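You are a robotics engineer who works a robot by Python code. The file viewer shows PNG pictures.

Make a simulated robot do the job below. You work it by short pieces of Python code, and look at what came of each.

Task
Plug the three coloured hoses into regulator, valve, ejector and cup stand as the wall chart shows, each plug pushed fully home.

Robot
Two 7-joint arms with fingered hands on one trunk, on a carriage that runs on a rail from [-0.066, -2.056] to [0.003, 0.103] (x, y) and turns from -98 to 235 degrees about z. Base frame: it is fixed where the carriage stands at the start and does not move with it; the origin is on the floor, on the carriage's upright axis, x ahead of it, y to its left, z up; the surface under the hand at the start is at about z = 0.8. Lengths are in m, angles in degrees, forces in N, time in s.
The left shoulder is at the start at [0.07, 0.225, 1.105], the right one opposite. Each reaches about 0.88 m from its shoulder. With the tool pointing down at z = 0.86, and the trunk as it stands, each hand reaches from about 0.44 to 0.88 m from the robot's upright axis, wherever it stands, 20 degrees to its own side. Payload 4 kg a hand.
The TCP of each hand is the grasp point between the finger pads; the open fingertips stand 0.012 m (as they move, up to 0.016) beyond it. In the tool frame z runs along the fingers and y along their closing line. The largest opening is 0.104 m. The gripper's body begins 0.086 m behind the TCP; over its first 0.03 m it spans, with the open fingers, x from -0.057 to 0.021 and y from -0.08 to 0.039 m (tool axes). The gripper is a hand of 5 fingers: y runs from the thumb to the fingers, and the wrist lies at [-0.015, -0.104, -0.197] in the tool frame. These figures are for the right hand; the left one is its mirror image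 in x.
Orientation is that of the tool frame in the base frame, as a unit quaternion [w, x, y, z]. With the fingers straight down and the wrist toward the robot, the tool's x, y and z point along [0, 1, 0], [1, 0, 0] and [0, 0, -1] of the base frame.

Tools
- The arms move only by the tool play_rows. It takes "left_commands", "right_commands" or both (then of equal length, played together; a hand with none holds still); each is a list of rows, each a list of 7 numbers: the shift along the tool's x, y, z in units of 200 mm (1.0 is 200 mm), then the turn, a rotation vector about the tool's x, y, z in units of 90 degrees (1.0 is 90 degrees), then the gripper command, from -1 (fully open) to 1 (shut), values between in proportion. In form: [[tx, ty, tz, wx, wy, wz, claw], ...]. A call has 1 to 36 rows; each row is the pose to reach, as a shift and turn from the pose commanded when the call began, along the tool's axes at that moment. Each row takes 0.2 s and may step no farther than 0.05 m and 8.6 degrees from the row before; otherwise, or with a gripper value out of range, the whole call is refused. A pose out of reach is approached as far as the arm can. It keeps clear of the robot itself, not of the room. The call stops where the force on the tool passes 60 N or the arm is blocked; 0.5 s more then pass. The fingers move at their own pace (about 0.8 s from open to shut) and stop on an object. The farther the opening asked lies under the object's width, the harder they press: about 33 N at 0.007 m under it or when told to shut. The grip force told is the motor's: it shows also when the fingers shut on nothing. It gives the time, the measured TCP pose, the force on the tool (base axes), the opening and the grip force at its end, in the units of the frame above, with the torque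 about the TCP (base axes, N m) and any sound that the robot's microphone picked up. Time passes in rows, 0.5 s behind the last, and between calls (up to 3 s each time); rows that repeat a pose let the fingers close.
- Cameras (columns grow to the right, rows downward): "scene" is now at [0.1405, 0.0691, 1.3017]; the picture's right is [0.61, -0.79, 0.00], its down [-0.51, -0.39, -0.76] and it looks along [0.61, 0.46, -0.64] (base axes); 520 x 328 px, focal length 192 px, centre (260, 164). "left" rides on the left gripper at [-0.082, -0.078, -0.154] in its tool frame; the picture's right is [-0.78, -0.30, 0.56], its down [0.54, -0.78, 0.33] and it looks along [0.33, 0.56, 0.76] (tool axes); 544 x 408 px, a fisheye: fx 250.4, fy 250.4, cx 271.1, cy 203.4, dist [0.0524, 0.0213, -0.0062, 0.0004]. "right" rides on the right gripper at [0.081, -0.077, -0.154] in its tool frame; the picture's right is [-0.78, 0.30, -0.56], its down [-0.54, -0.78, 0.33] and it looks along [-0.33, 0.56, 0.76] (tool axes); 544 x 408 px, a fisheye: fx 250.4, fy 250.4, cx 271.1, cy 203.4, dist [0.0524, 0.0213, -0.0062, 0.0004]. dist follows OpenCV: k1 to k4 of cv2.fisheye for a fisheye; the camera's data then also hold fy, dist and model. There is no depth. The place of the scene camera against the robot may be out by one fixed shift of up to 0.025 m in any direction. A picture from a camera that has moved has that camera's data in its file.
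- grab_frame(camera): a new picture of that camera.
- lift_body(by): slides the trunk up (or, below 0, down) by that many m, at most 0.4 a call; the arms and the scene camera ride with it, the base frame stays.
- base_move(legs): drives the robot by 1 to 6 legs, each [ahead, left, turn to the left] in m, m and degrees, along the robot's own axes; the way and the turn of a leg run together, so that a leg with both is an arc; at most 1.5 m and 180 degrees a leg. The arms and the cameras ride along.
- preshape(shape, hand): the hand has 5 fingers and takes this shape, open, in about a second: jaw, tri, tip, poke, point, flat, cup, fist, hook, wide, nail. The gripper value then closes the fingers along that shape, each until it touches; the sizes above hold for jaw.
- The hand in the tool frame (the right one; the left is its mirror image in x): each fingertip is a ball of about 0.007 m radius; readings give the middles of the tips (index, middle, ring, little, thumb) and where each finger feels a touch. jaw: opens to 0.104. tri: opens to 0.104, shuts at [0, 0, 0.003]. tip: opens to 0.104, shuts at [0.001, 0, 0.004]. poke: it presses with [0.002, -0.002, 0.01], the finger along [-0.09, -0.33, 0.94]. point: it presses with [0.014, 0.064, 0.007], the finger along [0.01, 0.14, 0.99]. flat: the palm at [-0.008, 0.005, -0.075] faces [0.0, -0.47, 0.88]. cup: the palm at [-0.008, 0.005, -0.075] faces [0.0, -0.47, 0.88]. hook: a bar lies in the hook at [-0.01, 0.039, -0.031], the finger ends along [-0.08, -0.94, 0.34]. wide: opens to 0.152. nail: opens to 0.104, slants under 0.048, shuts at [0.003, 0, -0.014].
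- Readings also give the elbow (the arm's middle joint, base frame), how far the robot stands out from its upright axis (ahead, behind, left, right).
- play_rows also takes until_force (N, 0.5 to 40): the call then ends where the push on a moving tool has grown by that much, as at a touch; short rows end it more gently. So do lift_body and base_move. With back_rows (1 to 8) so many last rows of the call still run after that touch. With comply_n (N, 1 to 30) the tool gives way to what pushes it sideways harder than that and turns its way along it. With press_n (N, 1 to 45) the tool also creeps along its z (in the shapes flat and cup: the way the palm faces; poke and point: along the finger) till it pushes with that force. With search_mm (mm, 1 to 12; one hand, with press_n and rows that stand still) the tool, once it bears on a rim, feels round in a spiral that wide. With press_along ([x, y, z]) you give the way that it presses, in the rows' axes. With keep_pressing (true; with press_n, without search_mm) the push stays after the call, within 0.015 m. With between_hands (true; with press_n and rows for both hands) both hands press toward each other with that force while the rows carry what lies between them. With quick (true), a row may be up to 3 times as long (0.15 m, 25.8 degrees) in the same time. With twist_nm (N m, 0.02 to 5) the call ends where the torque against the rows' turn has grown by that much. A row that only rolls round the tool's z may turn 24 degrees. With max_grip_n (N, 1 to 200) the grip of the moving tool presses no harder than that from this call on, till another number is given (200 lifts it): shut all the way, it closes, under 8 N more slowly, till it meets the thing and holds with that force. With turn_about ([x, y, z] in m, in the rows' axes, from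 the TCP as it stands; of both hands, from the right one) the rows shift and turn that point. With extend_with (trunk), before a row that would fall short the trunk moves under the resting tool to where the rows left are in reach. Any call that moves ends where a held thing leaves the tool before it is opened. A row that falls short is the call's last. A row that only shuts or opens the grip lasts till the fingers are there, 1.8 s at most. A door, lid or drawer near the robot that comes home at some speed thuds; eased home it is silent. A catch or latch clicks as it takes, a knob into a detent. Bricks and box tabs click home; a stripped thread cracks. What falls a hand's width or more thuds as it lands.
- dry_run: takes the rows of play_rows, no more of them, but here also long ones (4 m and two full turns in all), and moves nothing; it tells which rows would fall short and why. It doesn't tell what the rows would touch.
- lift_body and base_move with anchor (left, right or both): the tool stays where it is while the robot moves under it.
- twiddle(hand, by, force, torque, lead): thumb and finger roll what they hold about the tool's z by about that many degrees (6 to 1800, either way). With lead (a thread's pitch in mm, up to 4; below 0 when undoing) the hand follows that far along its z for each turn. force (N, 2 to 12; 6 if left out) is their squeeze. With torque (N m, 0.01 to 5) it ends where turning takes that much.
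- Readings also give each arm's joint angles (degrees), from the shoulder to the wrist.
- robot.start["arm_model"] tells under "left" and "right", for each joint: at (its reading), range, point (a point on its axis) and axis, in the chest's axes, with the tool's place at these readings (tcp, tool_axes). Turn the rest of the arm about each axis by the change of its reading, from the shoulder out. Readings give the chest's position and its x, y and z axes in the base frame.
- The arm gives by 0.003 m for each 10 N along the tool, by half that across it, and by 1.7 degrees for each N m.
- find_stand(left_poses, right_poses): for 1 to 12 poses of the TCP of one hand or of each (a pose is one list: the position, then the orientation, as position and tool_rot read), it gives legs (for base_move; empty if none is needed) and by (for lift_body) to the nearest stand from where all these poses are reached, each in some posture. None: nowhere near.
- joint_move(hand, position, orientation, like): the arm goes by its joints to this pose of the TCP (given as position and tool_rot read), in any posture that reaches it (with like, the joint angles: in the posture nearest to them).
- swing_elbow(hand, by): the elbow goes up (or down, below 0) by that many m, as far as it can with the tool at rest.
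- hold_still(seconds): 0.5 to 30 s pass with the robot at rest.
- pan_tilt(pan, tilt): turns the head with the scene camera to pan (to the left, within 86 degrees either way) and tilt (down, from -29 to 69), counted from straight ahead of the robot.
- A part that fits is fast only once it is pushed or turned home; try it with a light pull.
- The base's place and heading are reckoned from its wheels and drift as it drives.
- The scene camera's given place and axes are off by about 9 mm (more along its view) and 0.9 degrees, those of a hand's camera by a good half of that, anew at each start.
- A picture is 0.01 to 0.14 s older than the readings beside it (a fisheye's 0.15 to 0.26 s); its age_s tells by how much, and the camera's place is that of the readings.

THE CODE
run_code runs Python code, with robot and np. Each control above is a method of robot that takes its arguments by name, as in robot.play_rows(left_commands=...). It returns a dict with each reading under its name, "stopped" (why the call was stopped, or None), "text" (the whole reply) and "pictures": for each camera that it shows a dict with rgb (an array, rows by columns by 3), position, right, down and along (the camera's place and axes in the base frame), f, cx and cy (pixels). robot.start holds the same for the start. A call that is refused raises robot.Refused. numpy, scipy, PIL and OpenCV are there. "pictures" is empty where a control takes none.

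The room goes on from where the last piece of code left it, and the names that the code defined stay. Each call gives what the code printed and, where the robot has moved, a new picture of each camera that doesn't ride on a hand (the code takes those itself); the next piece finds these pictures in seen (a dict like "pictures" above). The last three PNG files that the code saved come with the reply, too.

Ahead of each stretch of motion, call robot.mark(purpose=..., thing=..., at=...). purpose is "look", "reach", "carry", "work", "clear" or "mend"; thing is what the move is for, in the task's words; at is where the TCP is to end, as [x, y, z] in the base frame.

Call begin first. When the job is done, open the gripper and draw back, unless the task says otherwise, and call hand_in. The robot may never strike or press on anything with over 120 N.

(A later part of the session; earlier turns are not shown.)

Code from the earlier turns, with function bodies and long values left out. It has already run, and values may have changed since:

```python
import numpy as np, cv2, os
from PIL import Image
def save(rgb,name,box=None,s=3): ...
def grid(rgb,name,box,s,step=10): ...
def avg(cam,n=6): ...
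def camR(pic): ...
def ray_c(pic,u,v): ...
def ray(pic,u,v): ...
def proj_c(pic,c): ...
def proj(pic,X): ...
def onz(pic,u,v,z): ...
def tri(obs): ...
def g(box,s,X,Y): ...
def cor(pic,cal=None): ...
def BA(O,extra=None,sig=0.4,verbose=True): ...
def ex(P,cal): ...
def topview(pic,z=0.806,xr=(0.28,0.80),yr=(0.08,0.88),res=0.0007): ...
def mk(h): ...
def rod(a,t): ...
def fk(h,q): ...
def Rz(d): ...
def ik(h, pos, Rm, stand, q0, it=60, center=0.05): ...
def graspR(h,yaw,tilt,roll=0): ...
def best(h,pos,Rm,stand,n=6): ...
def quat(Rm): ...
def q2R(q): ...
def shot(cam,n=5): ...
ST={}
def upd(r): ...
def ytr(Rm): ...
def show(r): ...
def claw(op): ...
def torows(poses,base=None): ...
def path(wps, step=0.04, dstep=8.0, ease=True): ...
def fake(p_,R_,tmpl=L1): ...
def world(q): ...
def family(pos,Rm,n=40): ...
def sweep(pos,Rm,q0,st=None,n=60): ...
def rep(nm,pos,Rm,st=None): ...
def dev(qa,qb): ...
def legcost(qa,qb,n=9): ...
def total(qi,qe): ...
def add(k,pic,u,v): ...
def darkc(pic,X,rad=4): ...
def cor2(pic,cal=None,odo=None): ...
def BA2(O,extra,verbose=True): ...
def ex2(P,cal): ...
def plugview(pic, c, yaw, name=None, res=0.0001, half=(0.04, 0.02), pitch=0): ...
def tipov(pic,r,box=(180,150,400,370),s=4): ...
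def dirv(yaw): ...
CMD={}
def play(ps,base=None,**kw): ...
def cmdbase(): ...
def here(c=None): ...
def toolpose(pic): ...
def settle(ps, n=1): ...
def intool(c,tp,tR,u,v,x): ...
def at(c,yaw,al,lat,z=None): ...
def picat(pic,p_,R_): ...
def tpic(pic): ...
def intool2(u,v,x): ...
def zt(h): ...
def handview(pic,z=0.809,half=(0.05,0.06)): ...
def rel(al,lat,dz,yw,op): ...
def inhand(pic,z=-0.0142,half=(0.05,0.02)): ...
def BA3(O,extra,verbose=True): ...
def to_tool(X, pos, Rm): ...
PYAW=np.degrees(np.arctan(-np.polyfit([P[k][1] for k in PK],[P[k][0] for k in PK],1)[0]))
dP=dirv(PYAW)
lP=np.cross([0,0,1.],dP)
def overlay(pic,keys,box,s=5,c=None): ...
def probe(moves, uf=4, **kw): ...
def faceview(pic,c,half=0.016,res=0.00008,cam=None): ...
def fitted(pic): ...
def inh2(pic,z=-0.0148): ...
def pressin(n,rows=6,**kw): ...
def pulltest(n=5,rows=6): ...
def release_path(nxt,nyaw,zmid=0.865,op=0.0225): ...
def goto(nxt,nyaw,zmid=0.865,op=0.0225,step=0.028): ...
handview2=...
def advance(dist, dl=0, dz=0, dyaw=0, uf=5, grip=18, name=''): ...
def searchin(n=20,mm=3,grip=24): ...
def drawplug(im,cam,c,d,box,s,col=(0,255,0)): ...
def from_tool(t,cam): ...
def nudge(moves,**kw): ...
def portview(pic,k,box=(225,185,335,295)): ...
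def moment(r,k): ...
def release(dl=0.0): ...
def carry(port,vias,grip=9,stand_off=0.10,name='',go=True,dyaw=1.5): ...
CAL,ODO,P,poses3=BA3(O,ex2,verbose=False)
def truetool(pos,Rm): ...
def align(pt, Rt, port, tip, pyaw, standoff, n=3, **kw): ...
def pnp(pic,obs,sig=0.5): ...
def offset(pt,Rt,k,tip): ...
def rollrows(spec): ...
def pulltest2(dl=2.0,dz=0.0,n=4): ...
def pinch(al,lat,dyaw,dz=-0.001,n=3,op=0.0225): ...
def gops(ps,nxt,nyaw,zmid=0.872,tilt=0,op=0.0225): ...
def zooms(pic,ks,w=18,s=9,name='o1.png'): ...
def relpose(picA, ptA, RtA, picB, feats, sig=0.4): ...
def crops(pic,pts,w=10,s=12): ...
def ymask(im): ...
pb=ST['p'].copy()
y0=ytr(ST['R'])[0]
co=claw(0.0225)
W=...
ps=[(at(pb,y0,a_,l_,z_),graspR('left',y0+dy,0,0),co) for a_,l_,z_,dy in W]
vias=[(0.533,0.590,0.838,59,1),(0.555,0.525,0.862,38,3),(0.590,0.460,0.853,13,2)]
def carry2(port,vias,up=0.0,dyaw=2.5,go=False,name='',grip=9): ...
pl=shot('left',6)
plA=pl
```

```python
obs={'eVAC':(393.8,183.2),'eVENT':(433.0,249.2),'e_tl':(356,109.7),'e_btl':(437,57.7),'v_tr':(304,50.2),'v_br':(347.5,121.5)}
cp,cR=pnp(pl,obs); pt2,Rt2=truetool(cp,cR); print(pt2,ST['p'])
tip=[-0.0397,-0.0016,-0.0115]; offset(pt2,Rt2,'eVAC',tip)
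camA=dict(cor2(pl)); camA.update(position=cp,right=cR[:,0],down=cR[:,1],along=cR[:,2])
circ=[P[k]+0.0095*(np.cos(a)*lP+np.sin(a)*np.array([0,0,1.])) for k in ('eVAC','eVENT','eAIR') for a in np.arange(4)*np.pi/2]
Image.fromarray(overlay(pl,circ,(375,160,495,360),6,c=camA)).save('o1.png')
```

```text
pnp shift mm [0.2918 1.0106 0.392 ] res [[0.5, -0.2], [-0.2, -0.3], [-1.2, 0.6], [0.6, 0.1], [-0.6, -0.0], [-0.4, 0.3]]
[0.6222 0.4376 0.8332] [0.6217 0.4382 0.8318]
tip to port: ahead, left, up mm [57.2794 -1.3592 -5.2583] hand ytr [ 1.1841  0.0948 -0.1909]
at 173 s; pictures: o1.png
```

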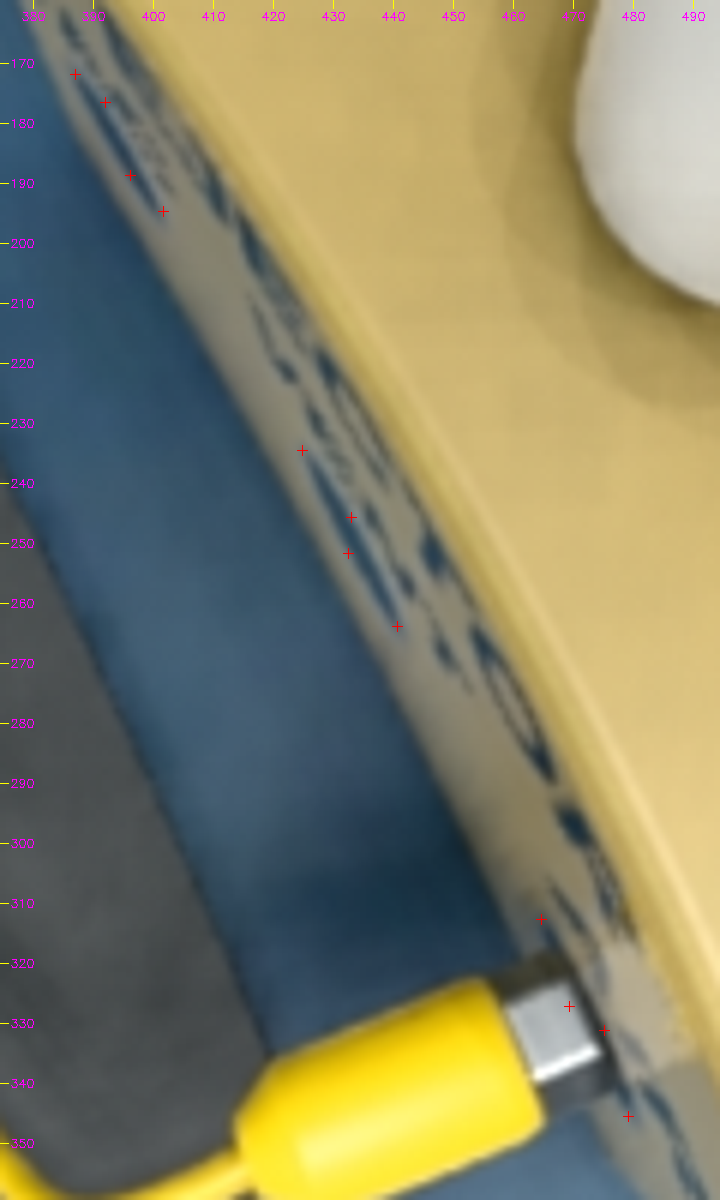

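```python
robot.mark(purpose='carry',thing='red hose plug to ejector VAC',at=(P['eVAC']-0.065*dP+[0,0,-0.0115]).tolist())
r=align(pt2,Rt2,'eVAC',[-0.0397,-0.0016,-0.0105],-2.7,0.025,n=4,max_grip_n=20)
pl=shot('left',6); Image.fromarray(inh2(pl,-0.0115)).save('ih.png'); save(pl['rgb'],'l.png',s=2)
cam=cor2(pl); ks=['e_tl','e_btl','v_tr','v_br','v_btr']
Image.fromarray(np.vstack([crops(plA,[proj(cor2(plA),P[k]) for k in ks]),crops(pl,[proj(cam,P[k]) for k in ks])])).save('o2.png')
```

```text
true ytr [ 1.1841  0.0948 -0.1909] shift mm [32.2062 -2.1425 -4.1874]
t 174.5 stopped None p [0.6539 0.4351 0.8286] ytr [ 0.46 -0.11  0.  ] F [0.2, 0.4, -0.1] T [-0.01, 0.01, 0.0] open 0.0095 grip 19.9
  tips [[-0.003, 0.0111, -0.0134], [0.0072, -0.0024, -0.0588], [0.0241, -0.0046, -0.0651], [0.0364, -0.0057, -0.0698], [-0.0023, -0.0117, -0.0155]] q [-36.3, 110.4, 6.6, 95.5, -101.8, 84.6, -41.0] chest [0.003, 0.1019, 1.1041]
  >> left_touch: [[-0.0026, 0.0066, -0.0147], -, -, -, [-0.0028, -0.007, -0.0152]]
  >> left joints allow a turn about the tool's z of: [230.0, -240.0]
at 175 s; pictures: scene, ih.png, l.png, o2.png
```

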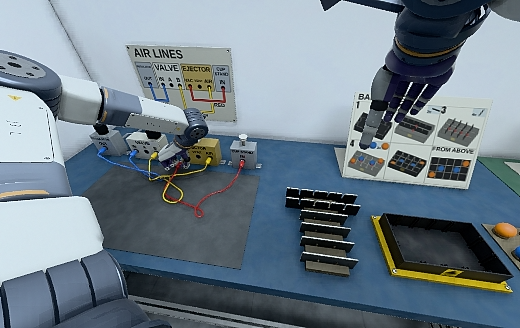

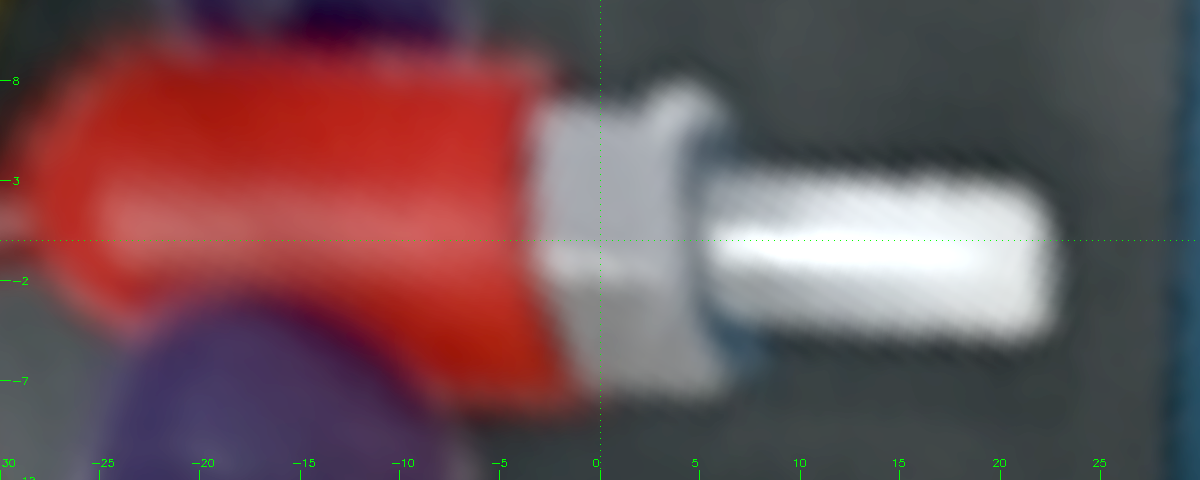

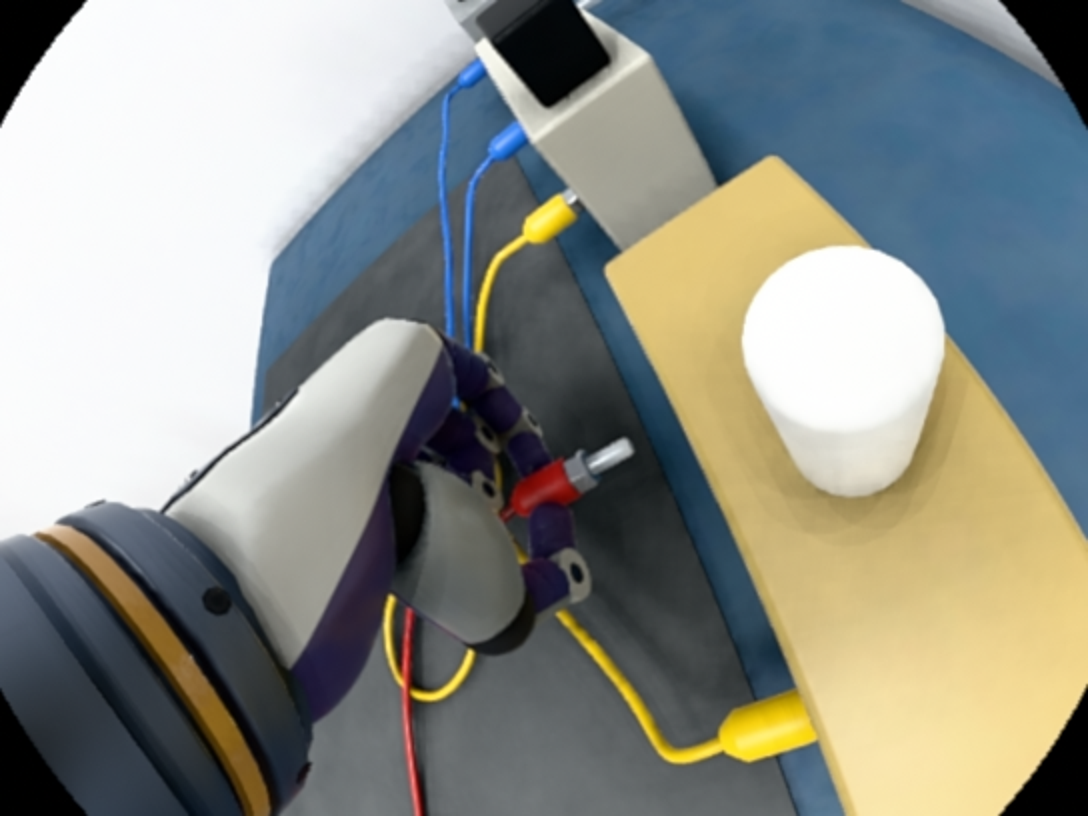

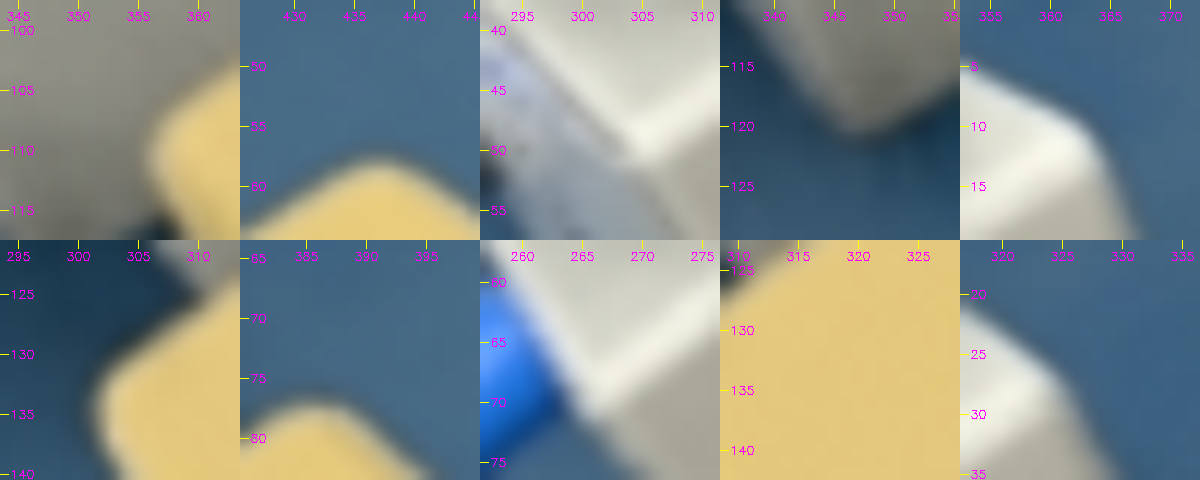

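```python
Image.fromarray(np.vstack([crops(plA,[(416,354),(292,103),(268,65),(142,181),(388,363)]),crops(pl,[(361,371),(263,118),(245,78),(133,186),(338,377)])])).save('o2.png')
```

```text
at 175 s; pictures: o2.png
```

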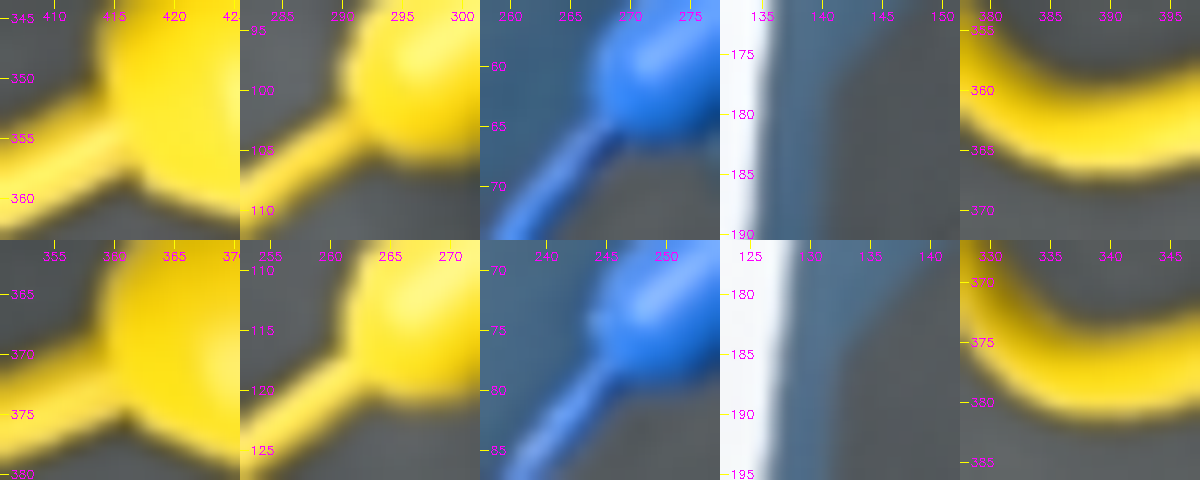

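```python
feats=[(356,110.3,0.891,301.5,134.6),(437,57.8,0.892,386.2,77),(305,50,0.892,266.3,70.5),(363.5,10.5,0.892,325,27.3),(415,354.3,0.8395,360.1,372.0),(291.7,103.3,0.8395,262.2,118.4),(268.3,65.3,0.8395,245.2,78.5),(141.2,177.6,0.802,132.6,185.2)]
pt,Rt=relpose(plA,pt2,Rt2,pl,feats); print(pt,ST['p']); tip=[-0.0395,-0.0011,-0.0115]; offset(pt,Rt,'eVAC',tip)
```

```text
pnp shift mm [ 2.9896  0.8522 -0.9782] res [[0.4, 0.4], [-0.5, 0.7], [0.0, -0.9], [-0.7, -0.5], [1.0, -0.5], [0.3, 0.1], [-0.0, -0.1], [-1.2, 0.4]]
[0.6529 0.4354 0.8282] [0.6539 0.4351 0.8286]
tip to port: ahead, left, up mm [26.7046 -0.3417 -0.1967] hand ytr [ 0.8741 -0.0118 -0.0898]
at 175 s; pictures: none, as the robot has not moved
```

```python
r=advance(0.0265,dl=-0.0003,dz=0.0,dyaw=0,uf=7,grip=20,name='red hose plug into ejector VAC')
pl=shot('left',5); save(pl['rgb'],'l.png',s=2); moment(r,'eVAC')
```

```text
t 177.8 stopped stopped in row 10 (left hand): the force on the tool changed by as much as was asked; the commanded pose now lies on the row's line, as far along as the tool got p [0.6905 0.4334 0.8265] ytr [0.46 0.   0.  ] F [-2.0, 0.1, -0.1] T [-0.05, -0.03, 0.0] open 0.0092 grip 20.3
  tips [[-0.003, 0.0111, -0.0134], [0.0072, -0.0024, -0.0588], [0.0241, -0.0046, -0.0651], [0.0364, -0.0057, -0.0698], [-0.0023, -0.0117, -0.0155]] q [-46.5, 115.8, 12.5, 86.0, -96.8, 80.3, -45.0] chest [0.0026, 0.1018, 1.1041]
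  >> left_touch: [[-0.0034, 0.0071, -0.0143], -, -, -, [-0.0018, -0.007, -0.0155]]
  >> left joints allow a turn about the tool's z of: [90.0, -50.0]
  >> stopped in row 10 (left hand): the force on the tool changed by as much as was asked; the commanded pose now lies on the row's line, as far along as the tool got
depth, left, up mm [10.135  -0.5744 -2.1   ]
port in tool [-0.0284  0.0004 -0.0127] moment at the mouth [-0.049 -0.007 -0.004]
at 178 s; pictures: scene, l.png
```

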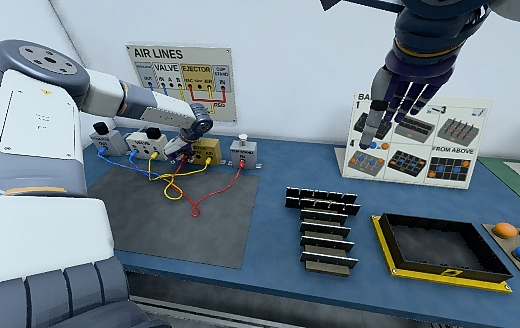

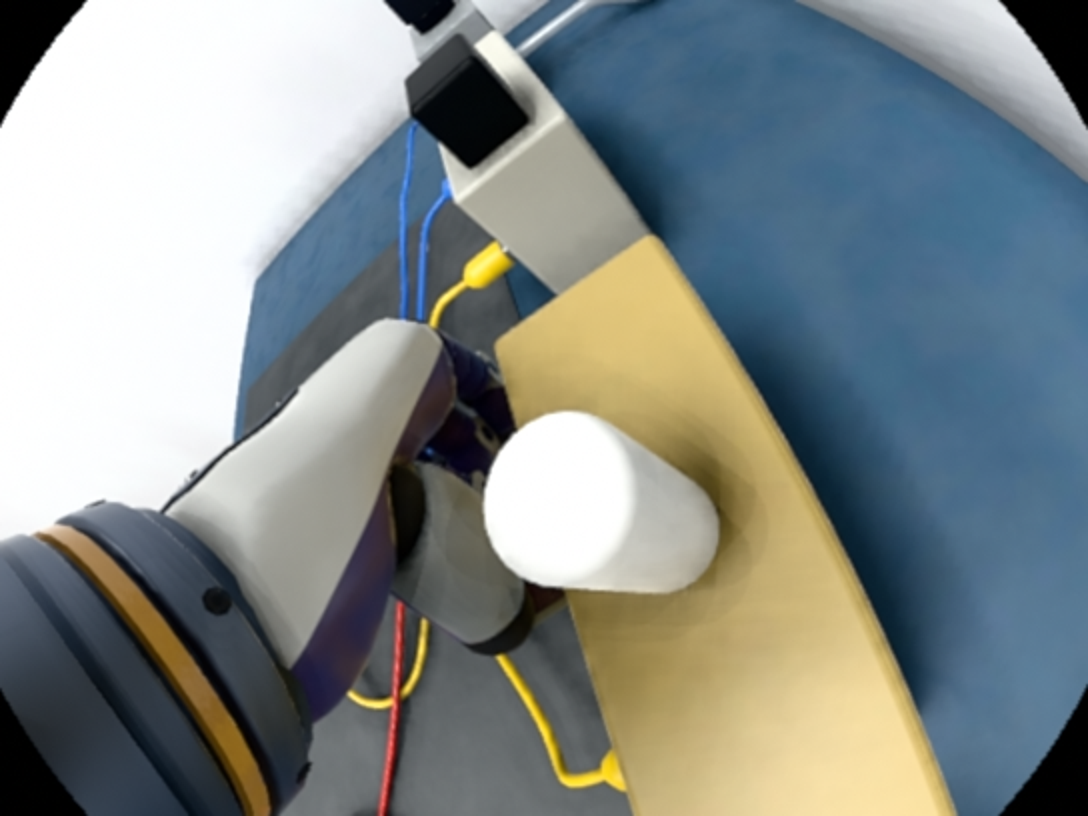

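```python
robot.mark(purpose='work',thing='red hose plug into ejector VAC',at=(ST['p']+0.007*dP).tolist())
r=nudge([(0.5,-0.4,0),(1,-1.0,0),(1.5,-1.6,0),(2,-2.0,0),(2,-2.2,0),(2,-2.2,0),(2,-2.2,0),(2,-2.2,0)],press_n=20,press_along=(ST['R'].T@dP).tolist(),max_grip_n=26)
moment(r,'eVAC')
pl=shot('left',5); save(pl['rgb'],'l.png',s=2)
```

```text
t 179.8 stopped None p [0.6985 0.4327 0.8276] ytr [0.92 0.   0.  ] F [-19.5, 2.9, 1.2] T [0.0, -0.26, 0.12] open 0.0087 grip 26.5
  tips [[-0.003, 0.0111, -0.0134], [0.0072, -0.0024, -0.0588], [0.0241, -0.0046, -0.0651], [0.0364, -0.0057, -0.0698], [-0.0004, -0.0107, -0.0163]] q [-49.6, 117.5, 13.9, 83.1, -94.9, 79.4, -46.0] chest [0.0006, 0.1037, 1.1053]
  >> left_mean force: [-17.12, 2.94, 0.94]
  >> left_touch: [[-0.0034, 0.0084, -0.0141], -, -, -, [-0.001, -0.0063, -0.0162]]
  >> right_mean force: [0.33, -0.29, -0.08]
  >> left joints allow a turn about the tool's z of: [90.0, -40.0]
  >> heard: snap
moved mm [ 8.0177 -0.4538  1.1   ]
port in tool [-0.0228 -0.0008 -0.0126] moment at the mouth [0.037 0.012 0.062]
at 180 s; pictures: scene, l.png
```

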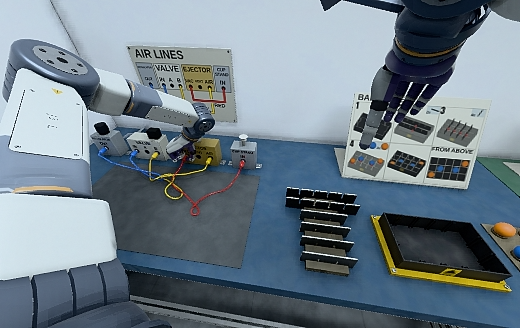

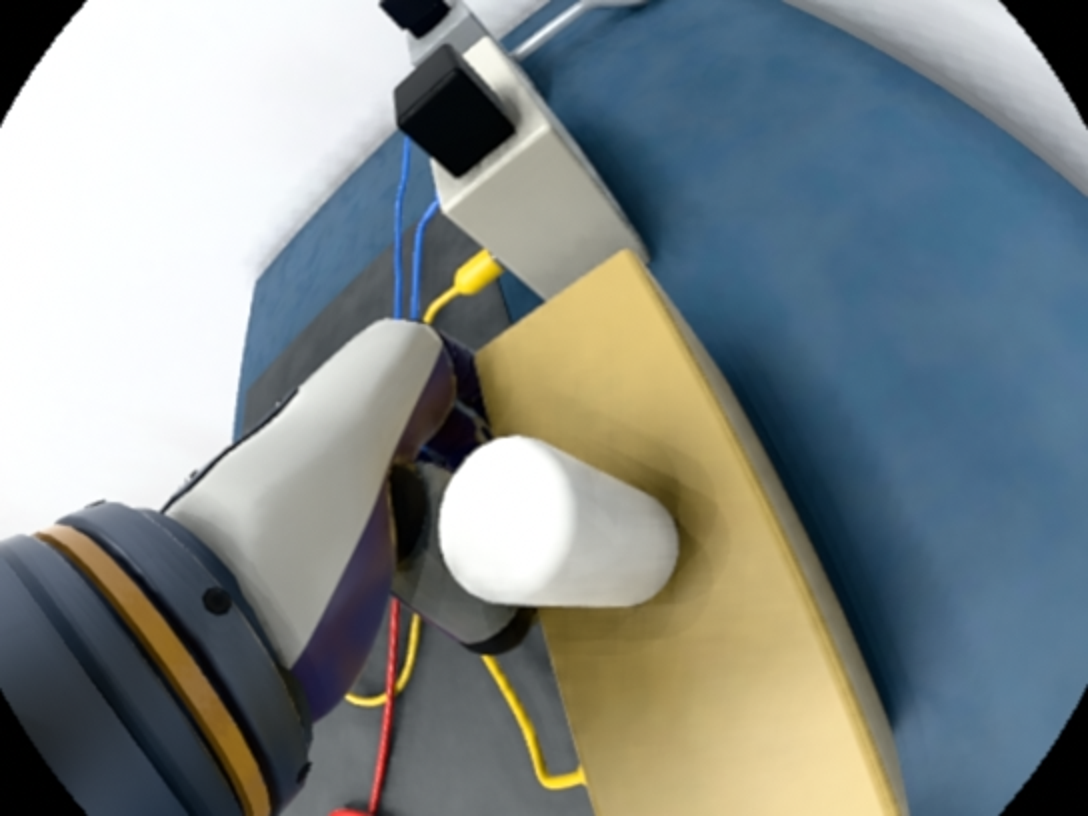

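```python
robot.mark(purpose='work',thing='red hose plug in ejector VAC (light pull)',at=(ST['p']-0.002*dP).tolist())
r=pulltest2(2.5,0.3)
moment(r,'eVAC')
```

```text
t 181.2 stopped None p [0.6959 0.4331 0.8286] ytr [ 0.46 -0.   -0.23] F [5.1, -1.3, -0.9] T [0.02, 0.1, -0.04] open 0.0085 grip 26.2
  tips [[-0.003, 0.0111, -0.0134], [0.0072, -0.0024, -0.0588], [0.0241, -0.0046, -0.0651], [0.0364, -0.0057, -0.0698], [-0.0033, -0.0118, -0.0159]] q [-47.1, 116.4, 12.7, 85.1, -96.1, 79.9, -45.6] chest [0.0037, 0.1029, 1.1037]
  >> left_mean force: [6.41, -0.59, -0.91]
  >> left_touch: [[-0.0027, 0.0066, -0.0148], -, -, -, [-0.0026, -0.0072, -0.0154]]
  >> right_mean force: [0.22, -0.27, 0.01]
  >> left joints allow a turn about the tool's z of: [90.0, -50.0]
moved mm [-2.6111  0.3199  1.    ]
port in tool [-0.0252  0.0002 -0.011 ] moment at the mouth [ 0.006  0.021 -0.005]
at 181 s; pictures: scene
```

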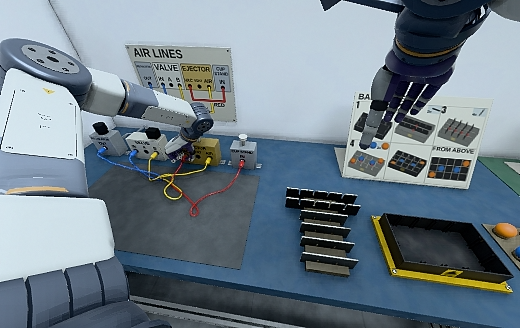

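```python
ps=release(0.0)
h=[*ps[-1][0],*ytr(ps[-1][1]),claw(0.038)]; end=np.array([0.545,0.44,0.96])
ps+=settle(path([h,[0.61,0.436,0.91,0,3,0,-0.3],[*end,0,6,0,-1]],step=0.03),2)
d=robot.dry_run(left_commands=torows(ps))['text']; print(len(ps),d); assert d.startswith('every row')
robot.mark(purpose='clear',thing='red hose plug in ejector VAC',at=end.tolist())
r=play(ps)
pl=shot('left',6); save(pl['rgb'],'l.png',s=2.4)
sc=shot('scene',8); save(sc['rgb'],'sc2.png',(70,30,290,240),s=6)
```

```text
13 every row is in reach
left fingertips at the last pose, as now bent (base frame): [[0.544, 0.451, 0.974], [0.528, 0.437, 1.017], [0.511, 0.436, 1.022], [0.498, 0.434, 1.025], [0.543, 0.428, 0.976]]
t 185.7 stopped None p [0.5418 0.4391 0.9594] ytr [0.24 5.85 0.22] F [0.9, -0.4, -0.2] T [0.01, 0.02, 0.01] open 0.0907 grip 0.0
  tips [[0.0001, 0.0579, 0.0024], [0.008, -0.0024, -0.0487], [0.0245, -0.0068, -0.0547], [0.0361, -0.0078, -0.063], [0.0002, -0.059, 0.0023]] q [18.7, 123.7, -31.8, 124.9, -96.1, 90.6, -36.1] chest [0.0031, 0.1026, 1.1049]
  >> left joints allow a turn about the tool's z of: [90.0, -250.0]
at 187 s; pictures: scene, l.png, sc2.png
```

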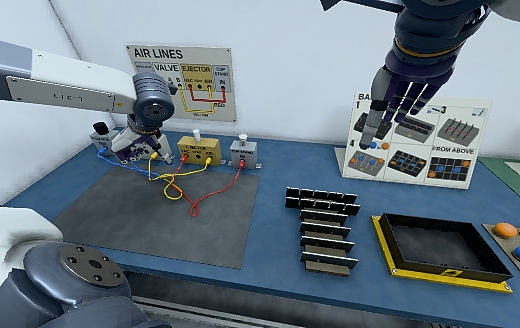

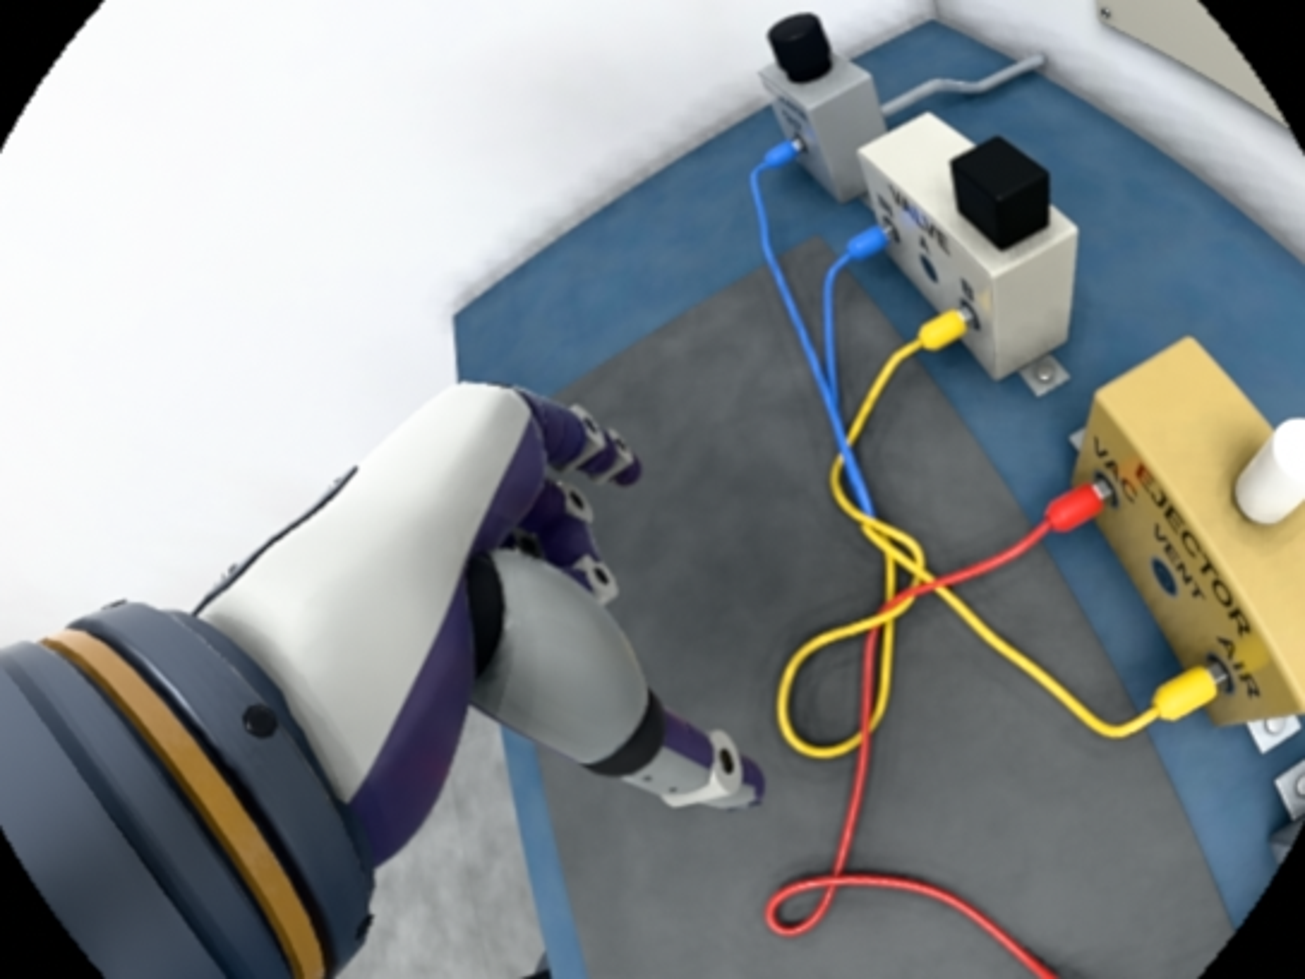

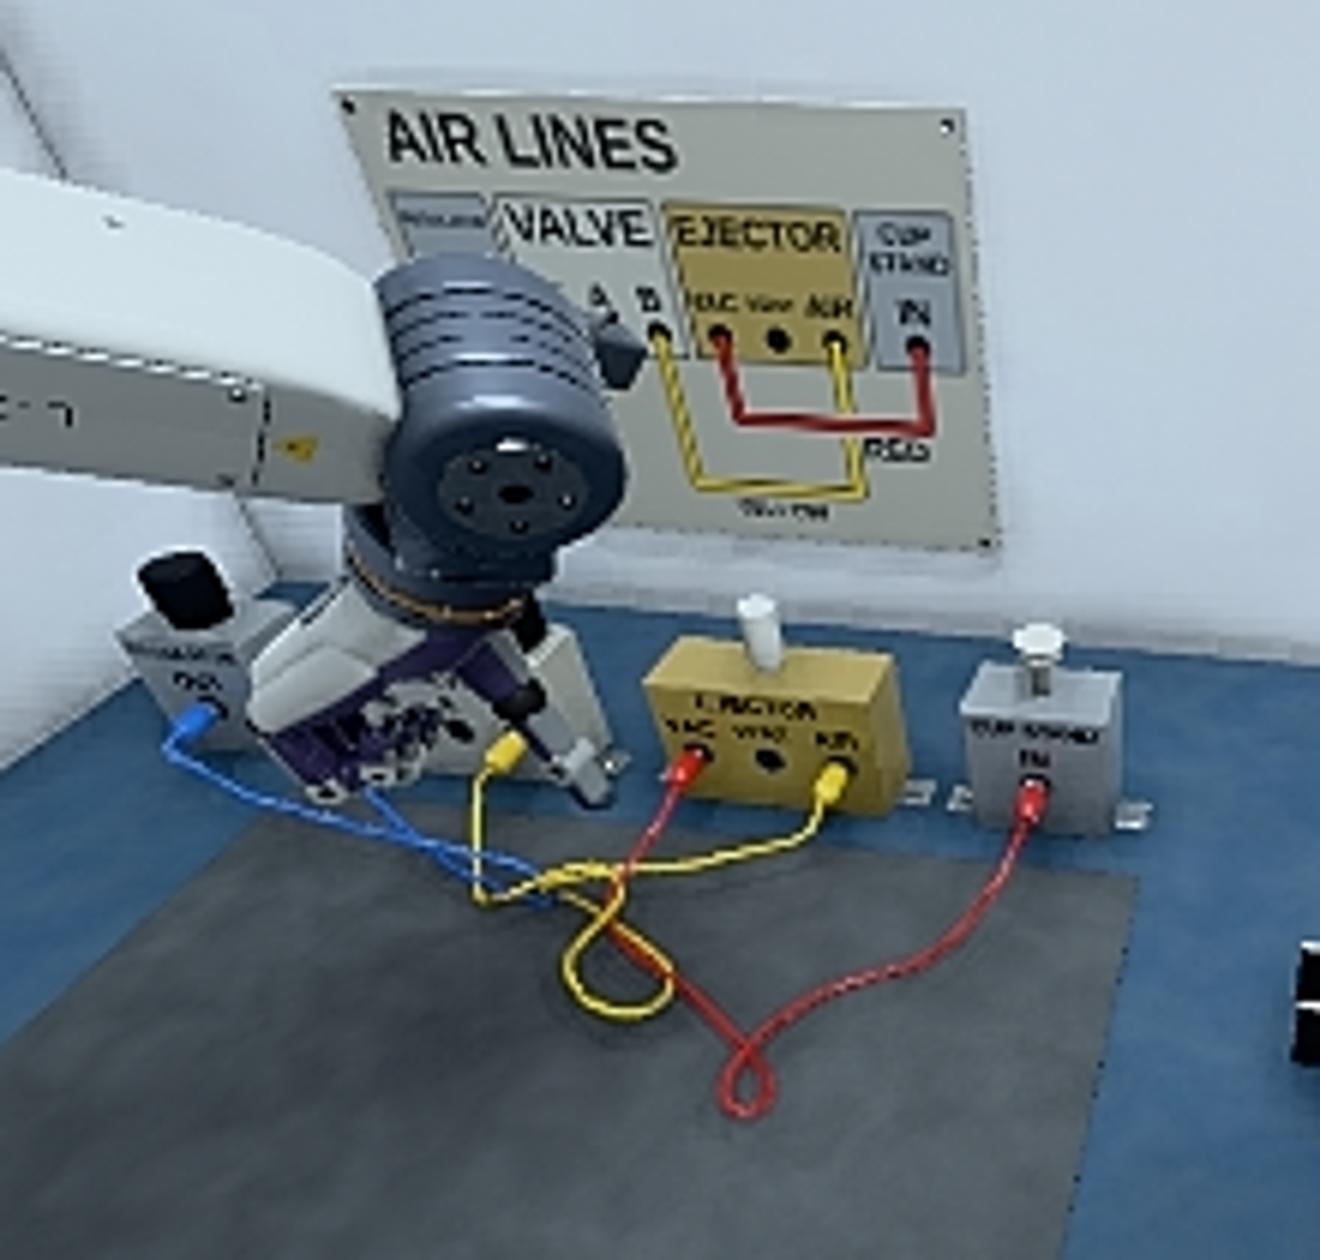

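```python
pl=shot('left',10)
ims=[plugview(pl,P[k],PYAW,half=(0.045,0.018),res=0.00015) for k in ['reg','vIN','vB','eVAC','eAIR']]+[plugview(sc,P['cup'],PYAW,half=(0.045,0.018),res=0.00015)]
for im,k in zip(ims,['reg','vIN','vB','eVAC','eAIR','cup (scene)']): cv2.putText(im,k,(420,25),0,0.7,(255,0,255),2)
Image.fromarray(np.vstack([np.hstack(ims[i:i+2]) for i in (0,2,4)])).save('pv.png')
Image.fromarray(np.vstack([plugview(sc,P[k],PYAW,half=(0.05,0.018),res=0.00015) for k in ['eVAC','eAIR','cup']])).save('pv2.png')
```

```text
at 189 s; pictures: pv.png, pv2.png
```

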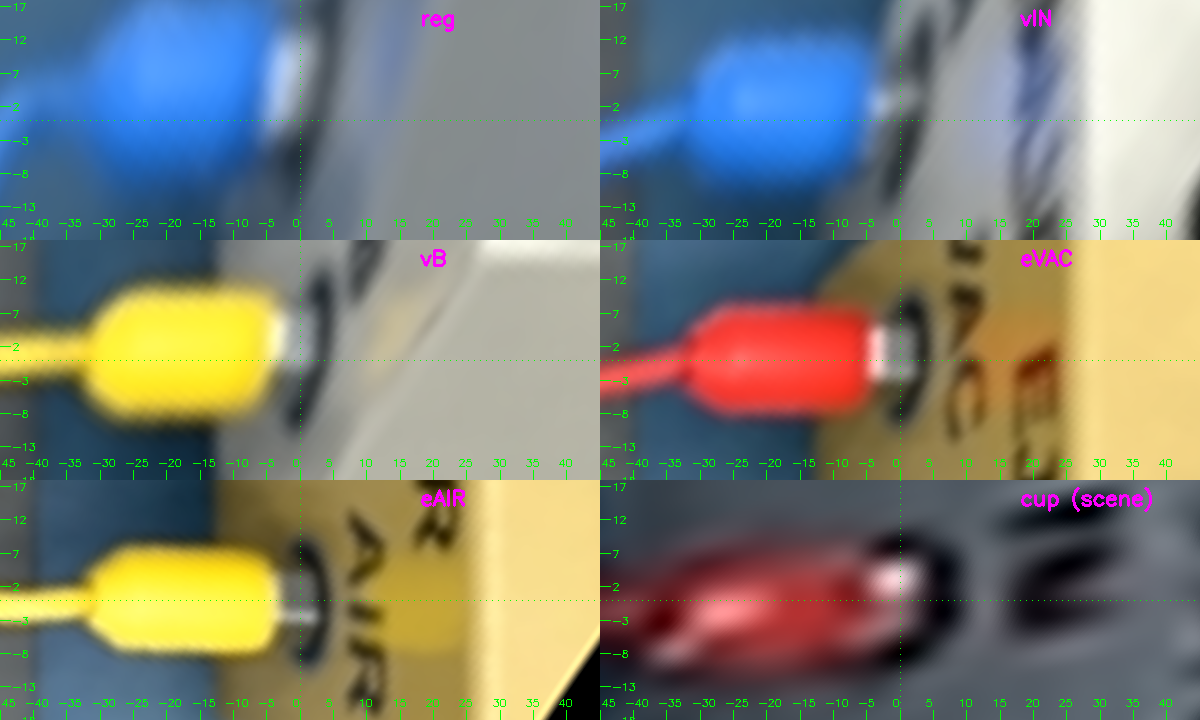

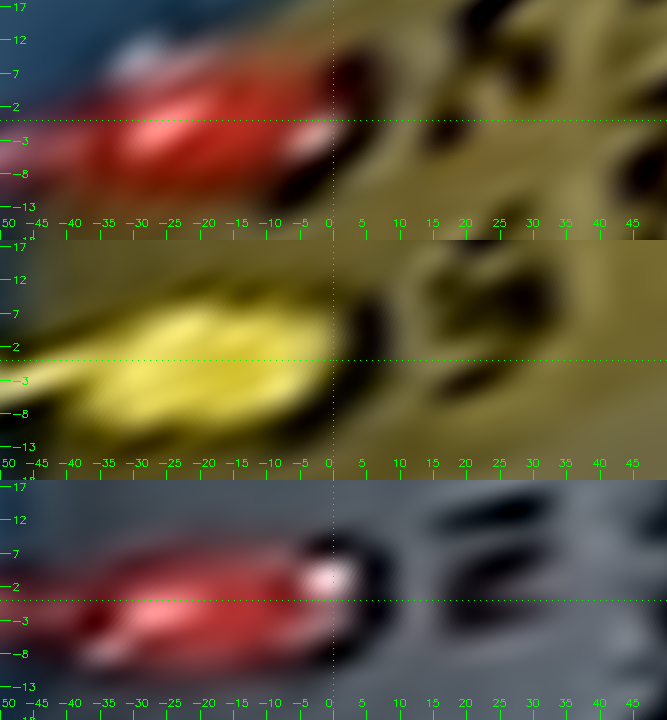

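Request:
hand_in()

```text
Handed in.
```

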